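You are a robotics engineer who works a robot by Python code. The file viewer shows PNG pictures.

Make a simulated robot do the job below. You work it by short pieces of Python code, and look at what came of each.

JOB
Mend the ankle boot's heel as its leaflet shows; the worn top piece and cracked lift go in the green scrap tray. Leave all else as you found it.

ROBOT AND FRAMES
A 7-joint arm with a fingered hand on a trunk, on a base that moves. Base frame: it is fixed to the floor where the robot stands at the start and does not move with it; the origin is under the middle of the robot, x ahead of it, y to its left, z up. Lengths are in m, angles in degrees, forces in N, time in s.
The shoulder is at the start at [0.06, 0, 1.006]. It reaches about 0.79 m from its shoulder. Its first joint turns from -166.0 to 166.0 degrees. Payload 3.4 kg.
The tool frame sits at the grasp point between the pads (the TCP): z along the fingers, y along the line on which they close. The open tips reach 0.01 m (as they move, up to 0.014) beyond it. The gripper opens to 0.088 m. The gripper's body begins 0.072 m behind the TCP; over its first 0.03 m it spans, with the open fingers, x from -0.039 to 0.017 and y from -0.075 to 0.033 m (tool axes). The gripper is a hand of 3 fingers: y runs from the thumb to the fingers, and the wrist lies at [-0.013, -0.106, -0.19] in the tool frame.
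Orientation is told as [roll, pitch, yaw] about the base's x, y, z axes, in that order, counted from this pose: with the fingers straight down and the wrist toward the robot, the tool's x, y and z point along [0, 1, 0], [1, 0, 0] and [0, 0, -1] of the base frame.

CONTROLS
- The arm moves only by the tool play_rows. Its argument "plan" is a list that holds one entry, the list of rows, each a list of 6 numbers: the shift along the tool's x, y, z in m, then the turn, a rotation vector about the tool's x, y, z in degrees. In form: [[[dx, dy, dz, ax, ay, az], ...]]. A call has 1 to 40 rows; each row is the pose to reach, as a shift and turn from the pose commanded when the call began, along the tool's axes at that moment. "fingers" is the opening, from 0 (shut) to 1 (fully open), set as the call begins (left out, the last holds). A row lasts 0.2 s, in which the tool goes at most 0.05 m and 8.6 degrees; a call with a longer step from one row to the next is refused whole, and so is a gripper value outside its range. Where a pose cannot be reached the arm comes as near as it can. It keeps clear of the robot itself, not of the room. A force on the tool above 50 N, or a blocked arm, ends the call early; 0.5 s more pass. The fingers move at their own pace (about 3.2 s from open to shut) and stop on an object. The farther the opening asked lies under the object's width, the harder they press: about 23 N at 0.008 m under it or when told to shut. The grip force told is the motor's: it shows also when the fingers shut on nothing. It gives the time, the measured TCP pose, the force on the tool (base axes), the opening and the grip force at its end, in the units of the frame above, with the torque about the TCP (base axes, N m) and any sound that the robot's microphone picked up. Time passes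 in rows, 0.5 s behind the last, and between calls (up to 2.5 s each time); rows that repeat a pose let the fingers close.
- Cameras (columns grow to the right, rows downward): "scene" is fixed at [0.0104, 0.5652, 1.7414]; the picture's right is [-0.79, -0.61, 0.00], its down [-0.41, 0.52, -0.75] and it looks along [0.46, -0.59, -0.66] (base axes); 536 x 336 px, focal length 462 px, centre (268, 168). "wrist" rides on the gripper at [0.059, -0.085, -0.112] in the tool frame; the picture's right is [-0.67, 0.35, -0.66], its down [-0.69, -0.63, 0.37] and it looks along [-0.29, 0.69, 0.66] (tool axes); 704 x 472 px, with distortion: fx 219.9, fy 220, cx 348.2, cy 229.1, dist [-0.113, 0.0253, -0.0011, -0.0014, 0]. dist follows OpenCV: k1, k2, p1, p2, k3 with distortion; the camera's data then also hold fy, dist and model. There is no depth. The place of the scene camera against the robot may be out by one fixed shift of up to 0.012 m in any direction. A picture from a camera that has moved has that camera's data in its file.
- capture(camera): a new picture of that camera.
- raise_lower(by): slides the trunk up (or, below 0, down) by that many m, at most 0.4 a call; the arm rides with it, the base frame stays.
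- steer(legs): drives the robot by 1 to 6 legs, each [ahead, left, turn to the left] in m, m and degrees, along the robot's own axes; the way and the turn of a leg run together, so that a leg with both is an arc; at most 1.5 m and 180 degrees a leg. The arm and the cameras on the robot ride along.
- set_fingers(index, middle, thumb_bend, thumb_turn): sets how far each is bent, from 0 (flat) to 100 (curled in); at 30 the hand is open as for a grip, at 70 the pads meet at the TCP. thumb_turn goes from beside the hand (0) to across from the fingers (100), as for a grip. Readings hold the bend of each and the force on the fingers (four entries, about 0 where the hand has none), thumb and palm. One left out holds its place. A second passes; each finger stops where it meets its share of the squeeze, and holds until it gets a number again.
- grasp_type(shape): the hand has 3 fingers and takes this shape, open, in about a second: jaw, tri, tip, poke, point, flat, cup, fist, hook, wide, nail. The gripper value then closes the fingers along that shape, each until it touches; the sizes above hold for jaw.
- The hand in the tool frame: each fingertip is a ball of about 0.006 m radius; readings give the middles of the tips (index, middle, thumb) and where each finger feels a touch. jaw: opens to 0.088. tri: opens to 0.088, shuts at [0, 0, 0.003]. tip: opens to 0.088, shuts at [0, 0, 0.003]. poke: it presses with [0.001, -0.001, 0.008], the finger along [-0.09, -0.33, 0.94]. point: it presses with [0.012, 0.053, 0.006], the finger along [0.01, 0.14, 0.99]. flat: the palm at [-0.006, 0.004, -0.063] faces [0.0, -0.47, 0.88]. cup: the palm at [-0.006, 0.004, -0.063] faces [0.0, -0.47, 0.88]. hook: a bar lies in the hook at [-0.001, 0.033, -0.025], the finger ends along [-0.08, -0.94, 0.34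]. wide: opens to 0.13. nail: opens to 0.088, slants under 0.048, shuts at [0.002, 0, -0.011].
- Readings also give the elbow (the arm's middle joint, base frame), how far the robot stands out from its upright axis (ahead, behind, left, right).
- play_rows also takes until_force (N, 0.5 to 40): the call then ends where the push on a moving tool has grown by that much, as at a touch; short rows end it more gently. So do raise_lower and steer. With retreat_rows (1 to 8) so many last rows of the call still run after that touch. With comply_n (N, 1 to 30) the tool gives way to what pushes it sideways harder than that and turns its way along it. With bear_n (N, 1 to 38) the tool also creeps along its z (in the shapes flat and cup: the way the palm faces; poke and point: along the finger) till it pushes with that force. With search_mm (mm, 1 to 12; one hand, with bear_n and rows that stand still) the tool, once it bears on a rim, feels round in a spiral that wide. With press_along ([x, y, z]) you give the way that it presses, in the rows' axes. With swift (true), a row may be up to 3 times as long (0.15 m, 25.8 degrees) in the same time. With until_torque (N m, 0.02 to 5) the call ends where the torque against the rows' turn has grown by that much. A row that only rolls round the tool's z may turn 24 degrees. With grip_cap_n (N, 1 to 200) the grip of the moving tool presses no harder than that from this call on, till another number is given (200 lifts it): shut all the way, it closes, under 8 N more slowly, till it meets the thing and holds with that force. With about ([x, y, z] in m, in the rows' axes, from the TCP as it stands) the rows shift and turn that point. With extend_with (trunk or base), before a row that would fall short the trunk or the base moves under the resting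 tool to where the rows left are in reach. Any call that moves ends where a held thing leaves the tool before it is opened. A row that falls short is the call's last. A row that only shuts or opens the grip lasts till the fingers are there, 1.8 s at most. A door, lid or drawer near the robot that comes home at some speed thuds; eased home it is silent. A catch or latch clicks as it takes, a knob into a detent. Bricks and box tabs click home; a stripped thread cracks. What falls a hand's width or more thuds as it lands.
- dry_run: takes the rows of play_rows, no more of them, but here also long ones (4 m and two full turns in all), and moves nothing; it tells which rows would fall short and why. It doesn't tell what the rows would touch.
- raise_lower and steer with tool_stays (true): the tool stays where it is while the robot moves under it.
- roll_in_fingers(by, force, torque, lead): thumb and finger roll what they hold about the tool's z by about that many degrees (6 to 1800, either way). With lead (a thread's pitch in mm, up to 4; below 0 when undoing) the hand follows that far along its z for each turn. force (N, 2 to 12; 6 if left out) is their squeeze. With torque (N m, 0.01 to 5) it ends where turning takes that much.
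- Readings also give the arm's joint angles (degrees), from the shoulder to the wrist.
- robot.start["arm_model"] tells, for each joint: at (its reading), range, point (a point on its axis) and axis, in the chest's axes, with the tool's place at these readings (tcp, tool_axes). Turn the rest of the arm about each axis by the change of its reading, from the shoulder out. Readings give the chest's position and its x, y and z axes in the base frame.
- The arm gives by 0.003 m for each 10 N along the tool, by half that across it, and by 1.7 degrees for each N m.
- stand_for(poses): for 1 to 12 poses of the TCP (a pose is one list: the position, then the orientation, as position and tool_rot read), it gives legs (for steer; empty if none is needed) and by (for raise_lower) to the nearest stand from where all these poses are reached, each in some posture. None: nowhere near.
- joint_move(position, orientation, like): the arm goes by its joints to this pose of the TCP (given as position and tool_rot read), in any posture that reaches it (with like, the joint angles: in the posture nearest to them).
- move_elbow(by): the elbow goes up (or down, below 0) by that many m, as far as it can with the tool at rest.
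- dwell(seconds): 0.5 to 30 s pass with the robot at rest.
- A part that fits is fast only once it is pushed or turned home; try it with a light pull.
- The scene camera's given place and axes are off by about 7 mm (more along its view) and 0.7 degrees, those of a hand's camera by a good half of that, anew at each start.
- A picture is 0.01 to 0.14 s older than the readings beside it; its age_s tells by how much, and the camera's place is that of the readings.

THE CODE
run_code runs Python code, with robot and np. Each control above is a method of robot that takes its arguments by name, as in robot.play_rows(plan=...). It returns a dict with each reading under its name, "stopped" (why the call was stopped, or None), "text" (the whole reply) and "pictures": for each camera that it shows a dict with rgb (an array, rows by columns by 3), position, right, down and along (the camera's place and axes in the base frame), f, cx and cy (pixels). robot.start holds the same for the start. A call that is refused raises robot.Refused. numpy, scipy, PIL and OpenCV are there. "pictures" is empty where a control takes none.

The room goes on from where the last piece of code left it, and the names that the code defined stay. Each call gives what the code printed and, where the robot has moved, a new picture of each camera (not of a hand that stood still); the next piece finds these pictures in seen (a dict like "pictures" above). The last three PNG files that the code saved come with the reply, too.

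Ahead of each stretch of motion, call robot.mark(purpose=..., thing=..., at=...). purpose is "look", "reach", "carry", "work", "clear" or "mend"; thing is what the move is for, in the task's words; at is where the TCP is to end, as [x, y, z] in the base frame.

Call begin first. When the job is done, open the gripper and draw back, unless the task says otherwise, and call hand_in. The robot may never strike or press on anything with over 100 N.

Request:
begin()

```text
The code runs in /workdir/runs/start0.
t: 0.0
position: [0.2913, -0.2597, 1.1708]
tool_rot: [0.0, 0.0, 0.0]
force: [0.6, 0.3, 0.1]
ft_torque: [0.01, 0.06, 0.0]
grip_width: 0.0875
grip_force: 0.0
shape: jaw
bend: [30.0, 30.0, 30.0, 97.0]
finger forces: [0.0, 0.0, 0.1, 0.0, 0.0, 0.0]
fingertips: [[0.0045, 0.0492, 0.0019], [-0.0085, 0.0495, 0.0024], [-0.0004, -0.0505, 0.0016]]
joint angles: [22.2, -9.1, -36.9, 86.2, 26.2, 81.7, -58.9]
elbow: [0.04, -0.0139, 1.27]
trunk travel left (down, up): [-0.479, 0.111]
robot x, y, heading: [0.0016, 0.0009, -0.2]
stands out: [0.356, 0.245, 0.24, 0.321]
chest position: [-0.0006, 0.0002, 1.0052]
chest axes: [[1.0, 0.0, 0.0008], [0.0, 1.0, -0.0002], [-0.0008, 0.0002, 1.0]]
at 0 s; pictures: scene, wrist
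```

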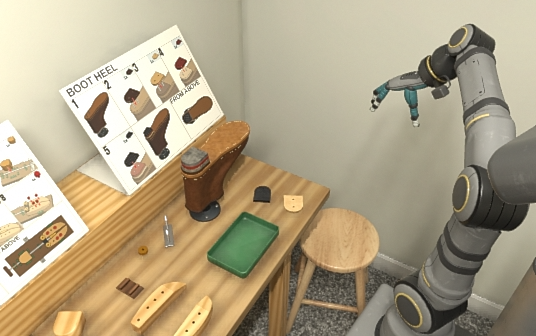

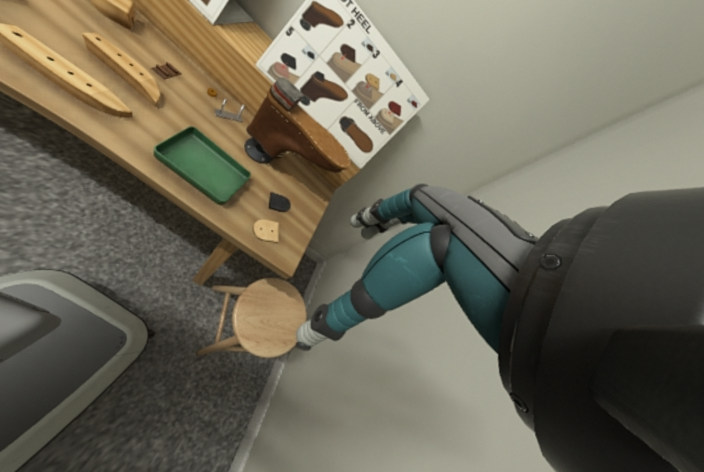

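```python
from PIL import Image
import cv2
print(robot.start.keys())
for k,v in robot.start['pictures'].items():
    print(k,{a:(b if a!='rgb' else b.shape) for a,b in v.items()})
print(robot.start['arm_model'])
def crop(p,box,s,name):
    im=Image.fromarray(p['rgb'] if isinstance(p,dict) else p).crop(box)
    im=im.resize((int(im.width*s),int(im.height*s)),Image.LANCZOS); im.save(name)
P0=robot.start['pictures']
crop(P0['scene'],(50,15,250,205),6,'a.png')
crop(P0['wrist'],(240,0,440,190),6,'b.png')
crop(P0['scene'],(150,110,340,290),6,'c.png')
```

```text
dict_keys(['stopped', 'text', 't', 'position', 'tool_rot', 'force', 'ft_torque', 'grip_width', 'grip_force', 'shape', 'bend', 'finger forces', 'fingertips', 'joint angles', 'elbow', 'trunk travel left (down, up)', 'robot x, y, heading', 'stands out', 'chest position', 'chest axes', 'pictures', 'arm_model'])
scene {'position': array([0.0104, 0.5652, 1.7414]), 'right': array([-0.7901, -0.613 ,  0.    ]), 'down': array([-0.4061,  0.5234, -0.7491]), 'along': array([ 0.4592, -0.5918, -0.6625]), 'f': 461.6, 'cx': 268.0, 'cy': 168.0, 'age_s': 0.025, 'rgb': (336, 536, 3)}
wrist {'position': array([ 0.2061, -0.2017,  1.2827]), 'right': array([ 0.3488, -0.6685,  0.6568]), 'down': array([-0.6293, -0.6864, -0.3643]), 'along': array([ 0.6945, -0.2863, -0.6602]), 'f': 219.9, 'cx': 348.2, 'cy': 229.1, 'fy': 220.0, 'dist': array([-0.113 ,  0.0253, -0.0011, -0.0014,  0.    ]), 'model': 'radial', 'age_s': 0.036, 'rgb': (472, 704, 3)}
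{'at': [22.17, -9.06, -36.87, 86.15, 26.17, 81.72, -58.95], 'range': [[-164.0, 164.0], [-84.0, 118.0], [-147.0, 147.0], [2.0, 147.0], [-164.0, 164.0], [-115.0, 115.0], [-172.0, 172.0]], 'point': [[0.0606, -0.0002, -0.1532], [0.0608, -0.0002, 0.0003], [0.0494, 0.0044, 0.0775], [0.0403, -0.014, 0.2618], [0.0833, -0.0943, 0.3143], [0.1878, -0.2734, 0.3547], [0.2298, -0.2734, 0.2987]], 'axis': [[-0.0008, 0.0002, -1.0], [0.3773, 0.9261, -0.0001], [-0.1451, 0.0592, 0.9876], [0.8507, 0.5173, 0.0939], [0.4944, -0.8479, 0.1914], [0.6847, 0.5156, 0.5152], [0.6011, 0.0002, -0.7991]], 'slides': [False, False, False, False, False, False, False], 'tcp': [0.2935, -0.2607, 0.1648], 'tool_axes': [[0.0001, 1.0, 0.0004], [1.0, -0.0001, -0.0008], [-0.0008, 0.0004, -1.0]]}
at 0 s; pictures: a.png, b.png, c.png
```

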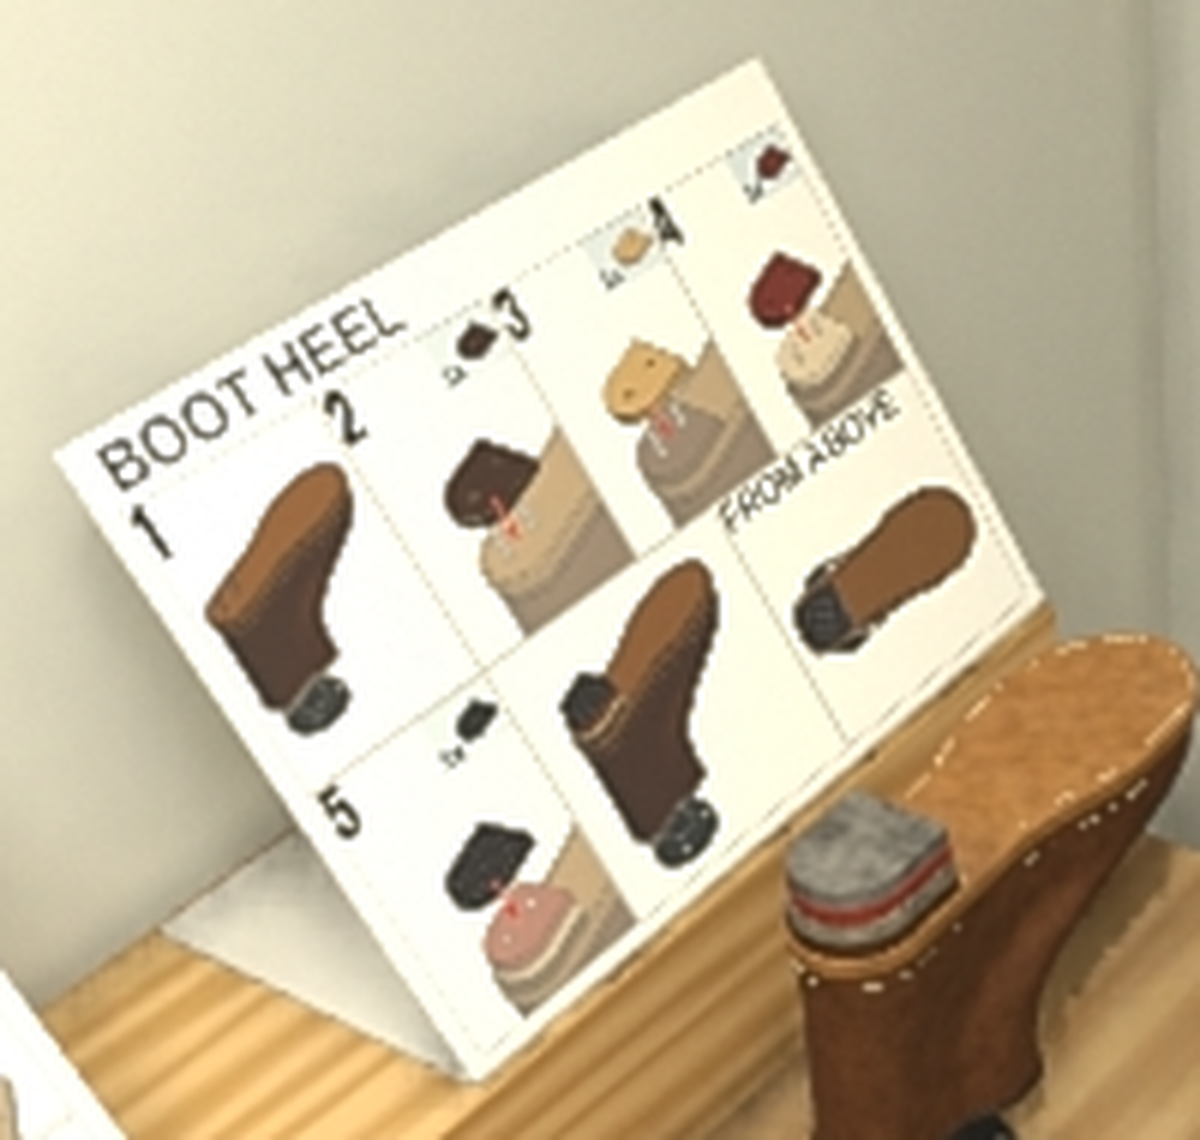

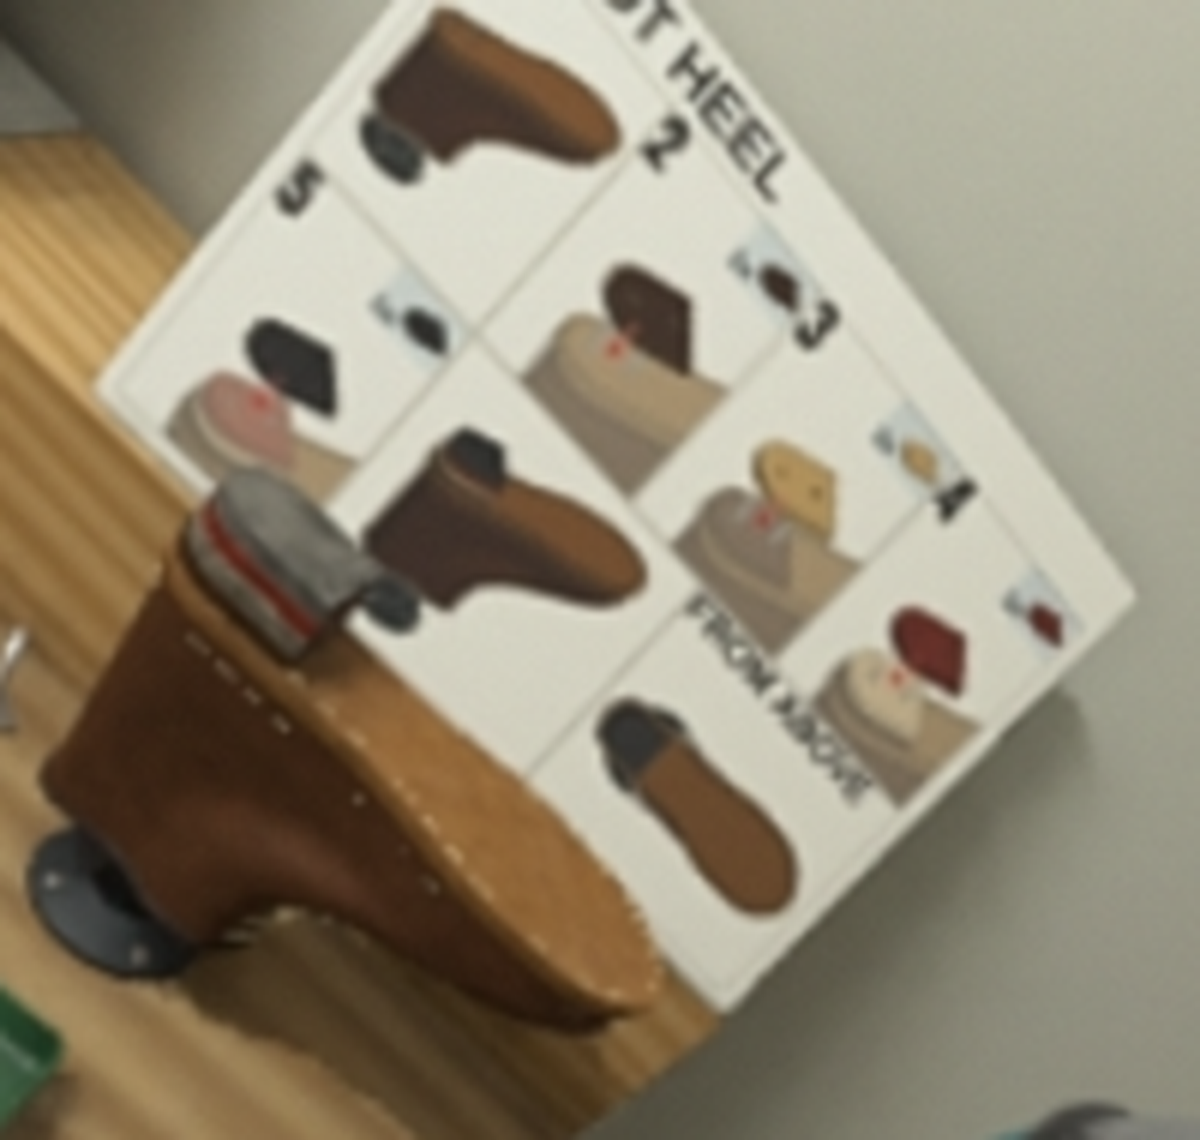

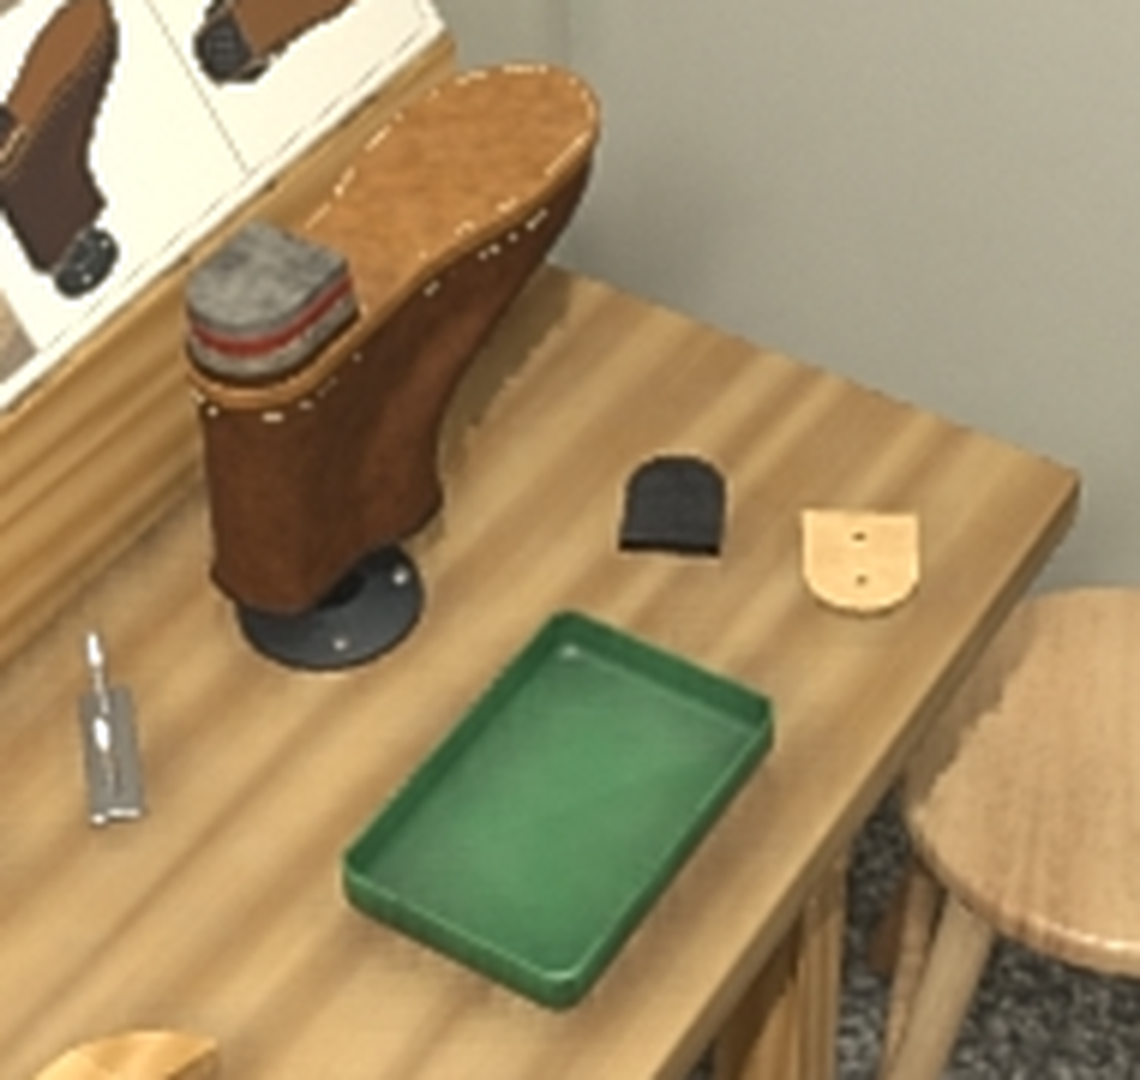

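```python
from scipy.spatial.transform import Rotation as Rot
from scipy.optimize import least_squares
def Rcam(p):
    R=np.array([p['right'],p['down'],p['along']]).T
    u,s,vt=np.linalg.svd(R); return u@vt
def Kof(p): return np.array([[p['f'],0,p['cx']],[0,p.get('fy',p['f']),p['cy']],[0,0,1.]])
def ray(p,uv):
    uv=np.array(uv,float).reshape(-1,1,2)
    d=np.array(p.get('dist',np.zeros(5)),float)
    n=cv2.undistortPointsIter(uv,Kof(p),d,None,None,(3,100,1e-10)).reshape(-1,2)
    v=np.c_[n,np.ones(len(n))]@Rcam(p).T
    v/=np.linalg.norm(v,axis=1)[:,None]
    return v if len(v)>1 else v[0]
def proj(p,X):
    X=np.atleast_2d(np.array(X,float))
    c=(X-p['position'])@Rcam(p)
    d=np.array(p.get('dist',np.zeros(5)),float)
    uv,_=cv2.projectPoints(c,np.zeros(3),np.zeros(3),Kof(p),d)
    uv=uv.reshape(-1,2)
    return uv if len(uv)>1 else uv[0]
def onz(p,uv,z):
    v=np.atleast_2d(ray(p,uv)); t=(z-p['position'][2])/v[:,2]
    X=p['position']+v*t[:,None]
    return X if len(X)>1 else X[0]
def tri(obs):
    A=np.zeros((3,3));b=np.zeros(3)
    for p,uv in obs:
        v=ray(p,uv);M=np.eye(3)-np.outer(v,v);A+=M;b+=M@p['position']
    X=np.linalg.solve(A,b)
    return X,[float(np.linalg.norm(np.cross(X-p['position'],ray(p,uv)))) for p,uv in obs]
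from PIL import ImageDraw
def gcrop(p,box,s,name,step=10,pts=None,lines=None):
    im=Image.fromarray(p['rgb']).crop(box)
    im=im.resize((int(im.width*s),int(im.height*s)),Image.BICUBIC)
    d=ImageDraw.Draw(im)
    for u in range((box[0]//step+1)*step,box[2],step):
        x=(u-box[0]+.5)*s; d.line([x,0,x,10],fill='cyan'); d.text((x+2,10),str(u),fill='cyan')
    for v in range((box[1]//step+1)*step,box[3],step):
        y=(v-box[1]+.5)*s; d.line([0,y,10,y],fill='cyan'); d.text((12,y-5),str(v),fill='cyan')
    if pts is not None:
        for u,v in pts:
            x=(u-box[0]+.5)*s;y=(v-box[1]+.5)*s; d.ellipse([x-2,y-2,x+2,y+2],outline='magenta')
    if lines is not None:
        for L in lines:
            d.line([((u-box[0]+.5)*s,(v-box[1]+.5)*s) for u,v in L],fill='cyan')
    im.save(name)
np.set_printoptions(precision=4,suppress=True)
gcrop(P0['scene'],(240,175,320,225),14,'a.png')
gcrop(P0['wrist'],(235,180,315,255),14,'b.png')
gcrop(P0['scene'],(170,135,230,195),16,'c.png')
```

```text
at 0 s; pictures: a.png, b.png, c.png
```

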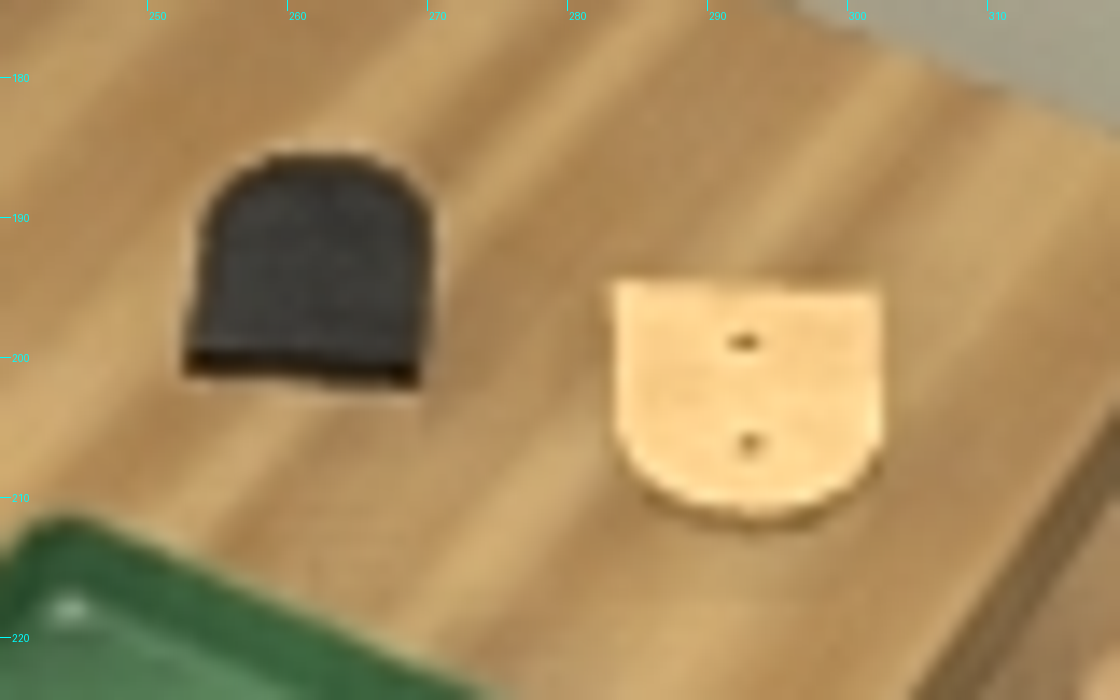

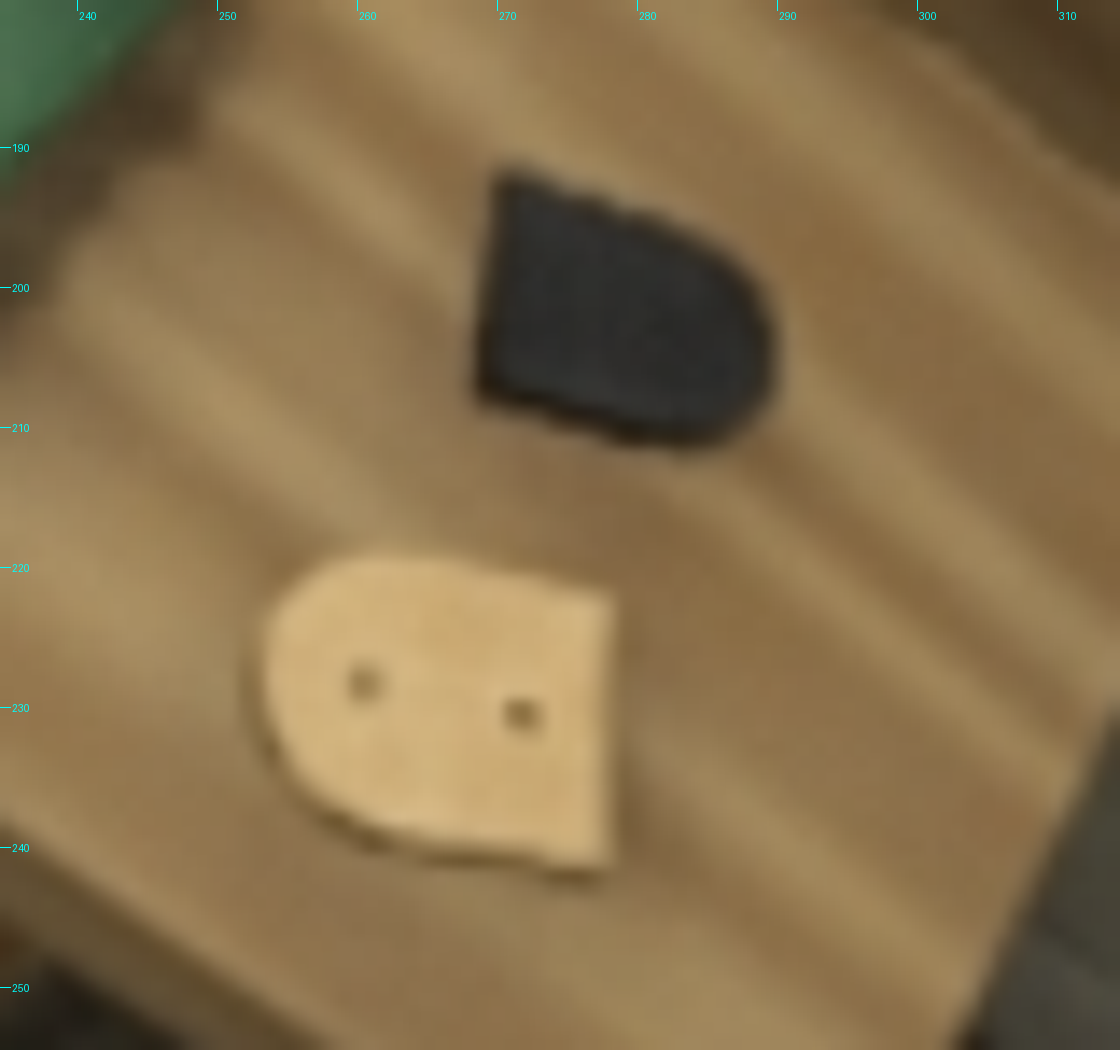

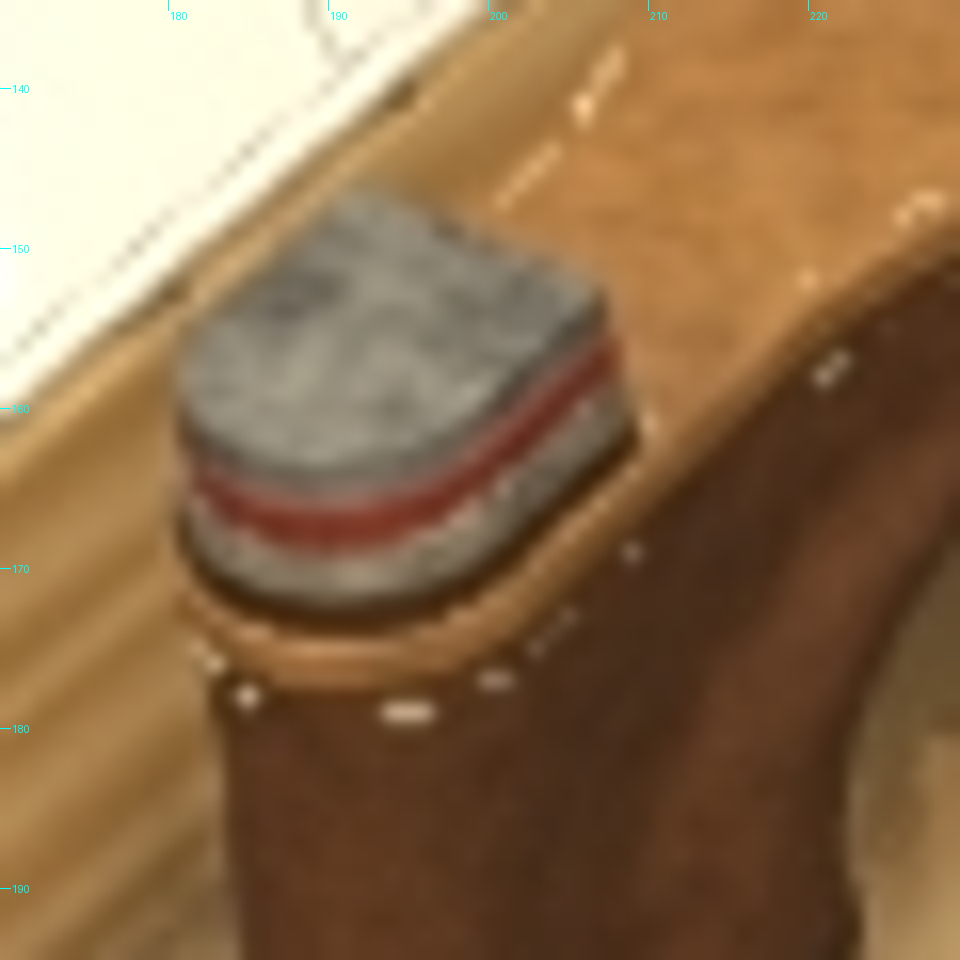

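```python
gcrop(P0['wrist'],(255,65,320,125),16,'a.png')
gcrop(P0['wrist'],(140,70,350,290),5,'b.png')
gcrop(P0['scene'],(0,100,340,336),3.6,'c.png',step=20)
```

```text
at 0 s; pictures: a.png, b.png, c.png
```

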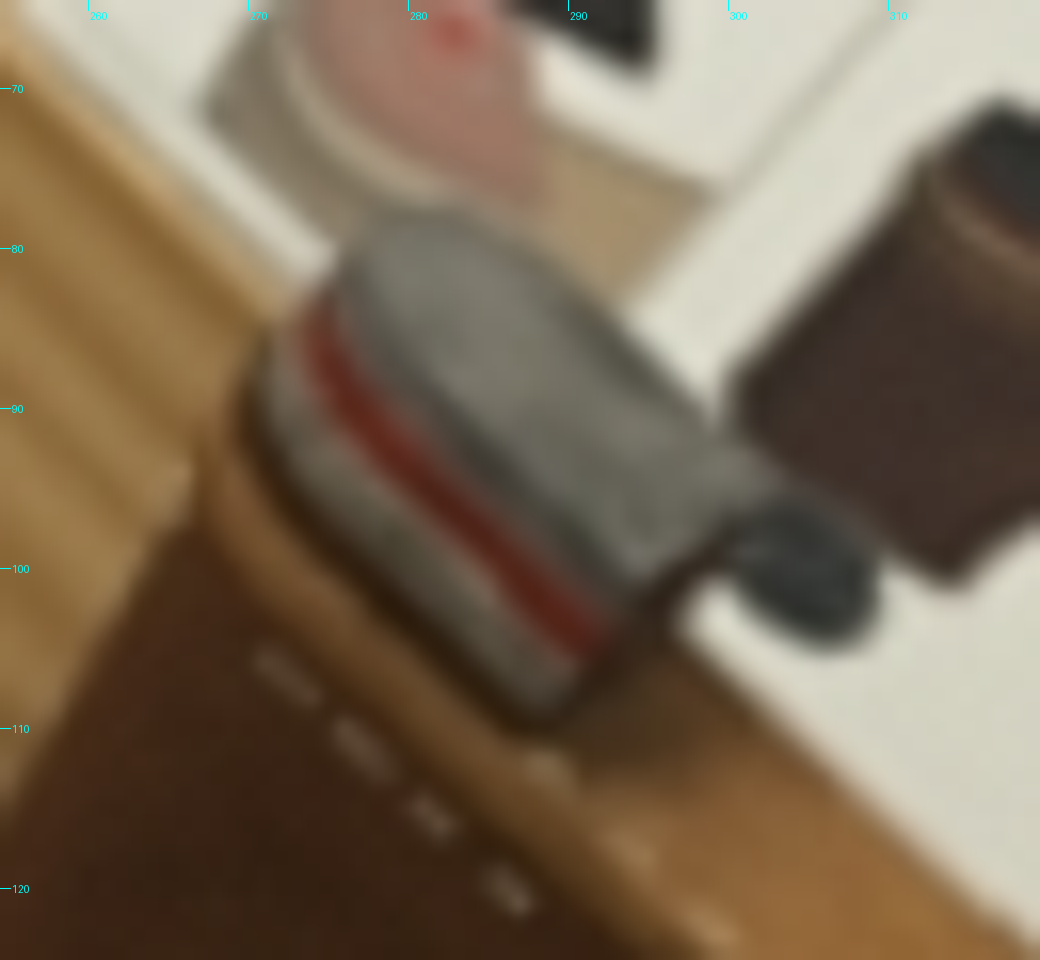

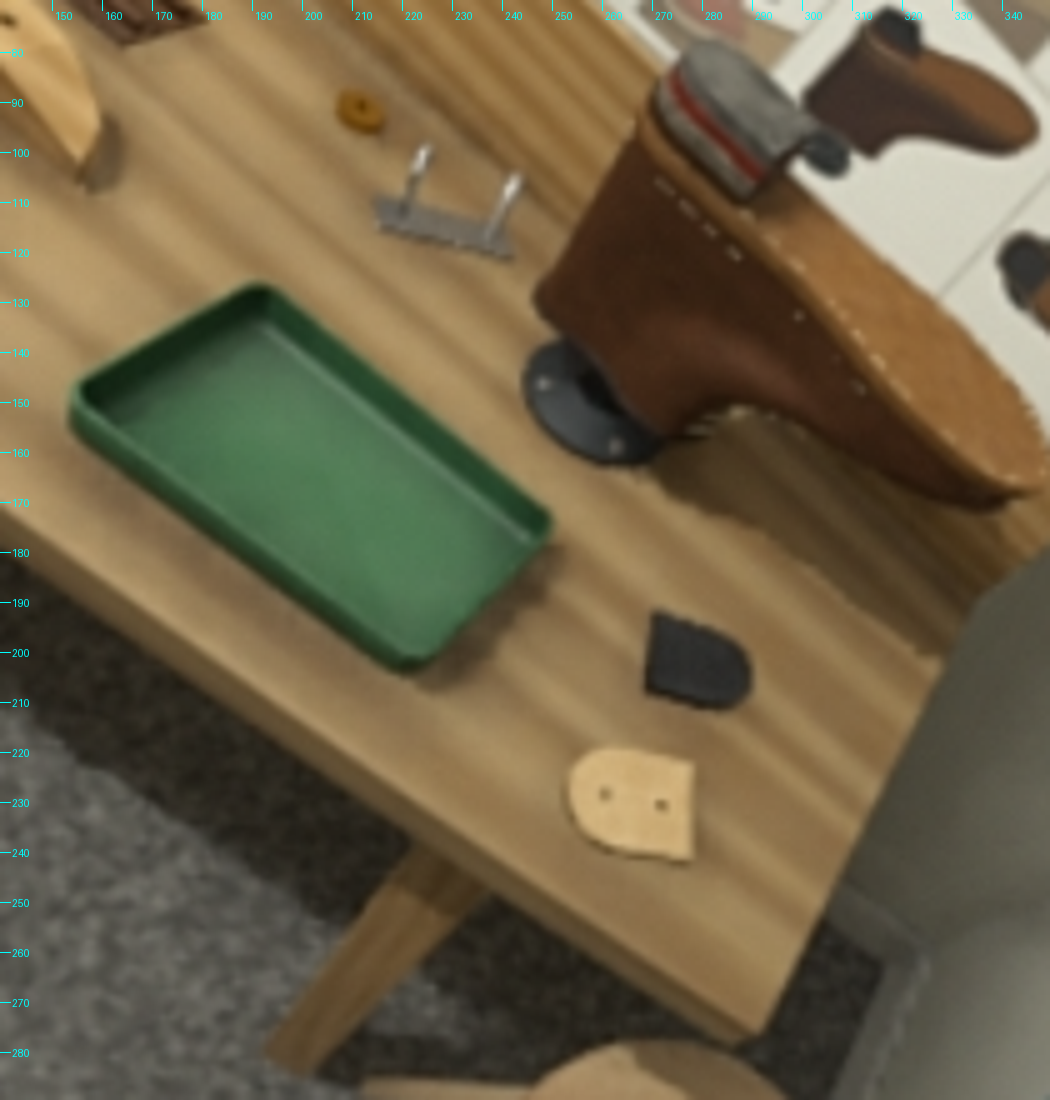

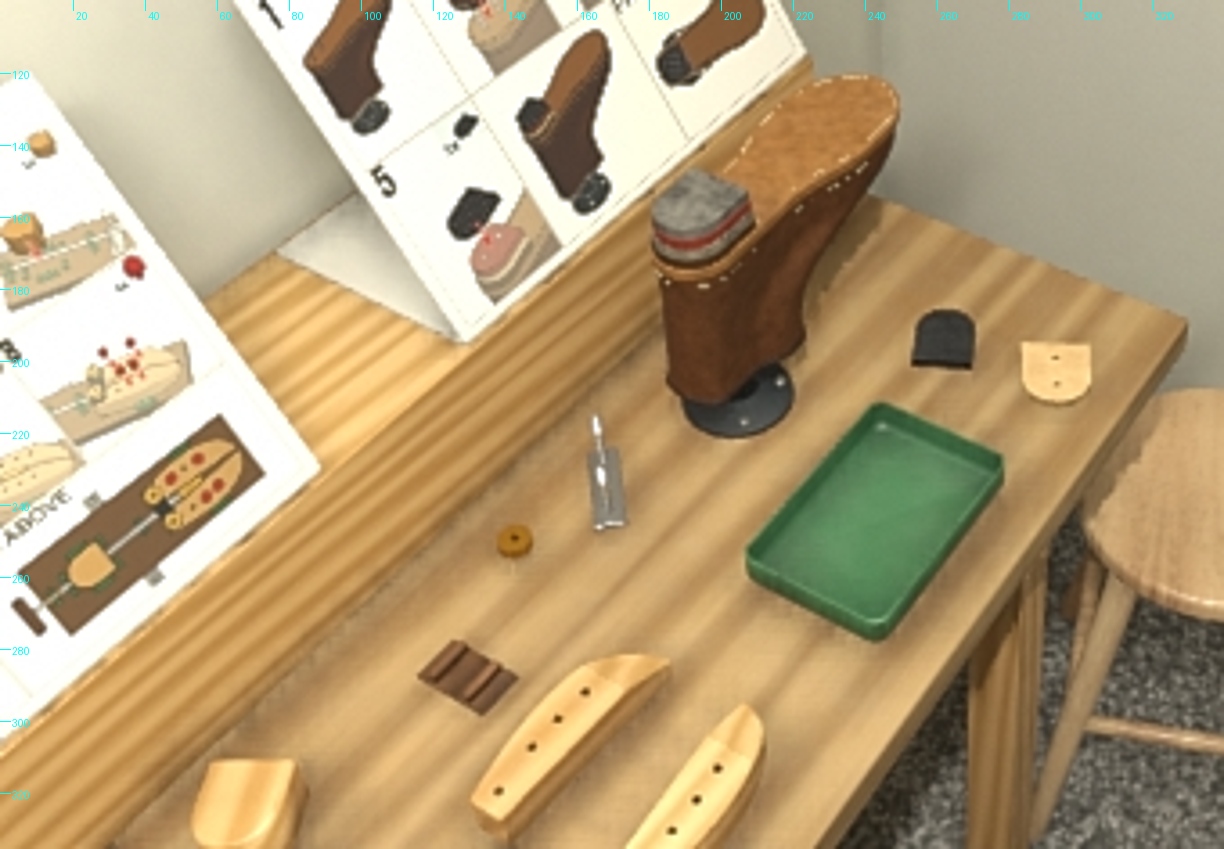

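```python
S0,W0=P0['scene'],P0['wrist']
pairs={'tan hole front':((292.6,198.9),(271.7,230.5)),'tan hole back':((293.0,206.1),(260.5,228.3)),
'tan c1':((283.2,194.6),(278.3,221.8)),'tan c2':((302.4,195.3),(278.2,241.2)),
'blk c1':((252.7,199.2),(269.8,191.2)),'blk c2':((269.5,200.1),(268.6,207)),
'heel c near':((207.3,152.6),(294.8,101)),'heel c far':((192.3,145.5),(303.8,94.3)),
'tray1':((244.5,211.5),(249.8,174)),'tray2':((278.3,228),(221,203.5)),'tray3':((243,272.5),(153.5,150)),'tray4':((207.3,254),(191,126)),
'table corner':((329.5,188),(291.5,276)),'screw1':((216.3,205.6),(262.3,158.5)),'screw2':((206.2,216.6),(248.2,146)),'wheel':((142.6,249.2),(211.8,90.7))}
for k,(a,b) in pairs.items():
    X,e=tri([(S0,a),(W0,b)]);print(k,X,np.round(e,4))
```

```text
tan hole front [ 0.5355 -0.2339  0.7723] [0.0046 0.0046]
tan hole back [ 0.5163 -0.2092  0.7746] [0.0046 0.0046]
tan c1 [ 0.5687 -0.2312  0.7729] [0.0036 0.0036]
tan c2 [ 0.5229 -0.2649  0.7722] [0.0031 0.0031]
blk c1 [ 0.6233 -0.1563  0.7775] [0.0052 0.0052]
blk c2 [ 0.5832 -0.1853  0.7752] [0.0056 0.0056]
heel c near [ 0.688  -0.0564  0.9898] [0.0018 0.0018]
heel c far [ 0.7353 -0.0507  0.9929] [0.0021 0.0021]
tray1 [ 0.6    -0.0912  0.7972] [0.0038 0.0038]
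tray2 [ 0.4886 -0.105   0.7898] [0.0078 0.0078]
tray3 [0.4685 0.0669 0.7959] [0.0071 0.0071]
tray4 [0.5766 0.0819 0.8008] [0.0047 0.0047]
table corner [ 0.4802 -0.3521  0.7595] [0.0048 0.0048]
screw1 [ 0.6898 -0.0714  0.7788] [0.0044 0.0044]
screw2 [ 0.6817 -0.0211  0.7817] [0.0039 0.0039]
wheel [0.7293 0.1666 0.7866] [0.0043 0.0043]
at 0 s; pictures: none, as the robot has not moved
```

```python
def topview(p,z,xr,yr,res,name=None,grid=0.05):
    xs=np.arange(xr[1],xr[0],-res);ys=np.arange(yr[1],yr[0],-res)
    X,Y=np.meshgrid(xs,ys,indexing='ij')
    uv=proj(p,np.c_[X.ravel(),Y.ravel(),np.full(X.size,z)]).reshape(*X.shape,2).astype(np.float32)
    im=cv2.remap(p['rgb'],uv[...,0],uv[...,1],cv2.INTER_CUBIC)
    I=Image.fromarray(im);d=ImageDraw.Draw(I)
    for x in np.arange(np.ceil(xr[0]/grid)*grid,xr[1],grid):
        r=(xr[1]-x)/res;d.text((2,r-10),'%.3f'%x,fill='cyan')
        for y in np.arange(np.ceil(yr[0]/grid)*grid,yr[1],grid):
            c=(yr[1]-y)/res;d.line([c-4,r,c+4,r],fill='cyan');d.line([c,r-4,c,r+4],fill='cyan');d.text((c+2,2),'%.3f'%y,fill='cyan')
    if name:I.save(name)
    return I
topview(S0,0.768,(0.25,0.9),(-0.5,0.35),0.0008,'a.png')
topview(W0,0.768,(0.25,0.9),(-0.5,0.35),0.0008,'b.png')
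topview(W0,0.0,(-0.1,1.0),(-0.9,0.5),0.0013,'c.png',grid=0.1)
heel=[0.71,-0.025,0.985]
base=[heel+[0,0,7],[0.71,-0.025,1.05,0,0,7],[0.535,-0.01,0.775,0,0,7],[0.527,-0.223,0.772,0,0,38]]
print(robot.stand_for(poses=base))
blk=[0.62,-0.195,0.772]
for a,b in [(-143,7),(37,187),(-53,97),(127,-83)]:
    print(a,b,robot.stand_for(poses=base+[blk+[0,0,a],heel+[0,0,b],[0.71,-0.025,1.03,0,0,b]]))
```

```text
{'stopped': None, 'text': 'legs: [[0.15, 0.0, 0.0]]\nby: 0.1', 'legs': [[0.15, 0.0, 0.0]], 'by': 0.1, 'pictures': {}}
-143 7 {'stopped': None, 'text': 'legs: [[0.15, -0.075, 0.0], [0.0, 0.0, -15.0]]\nby: 0.0', 'legs': [[0.15, -0.075, 0.0], [0.0, 0.0, -15.0]], 'by': 0.0, 'pictures': {}}
37 187 {'stopped': None, 'text': 'legs: [[0.375, 0.15, 0.0], [0.0, 0.0, 15.0]]\nby: 0.1', 'legs': [[0.375, 0.15, 0.0], [0.0, 0.0, 15.0]], 'by': 0.1, 'pictures': {}}
-53 97 {'stopped': None, 'text': 'legs: [[0.375, 0.15, 0.0], [0.0, 0.0, 15.0]]\nby: 0.1', 'legs': [[0.375, 0.15, 0.0], [0.0, 0.0, 15.0]], 'by': 0.1, 'pictures': {}}
127 -83 {'stopped': None, 'text': 'legs: [[0.15, -0.075, 0.0]]\nby: 0.1', 'legs': [[0.15, -0.075, 0.0]], 'by': 0.1, 'pictures': {}}
at 0 s; pictures: scene, wrist, a.png, b.png, c.png
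```

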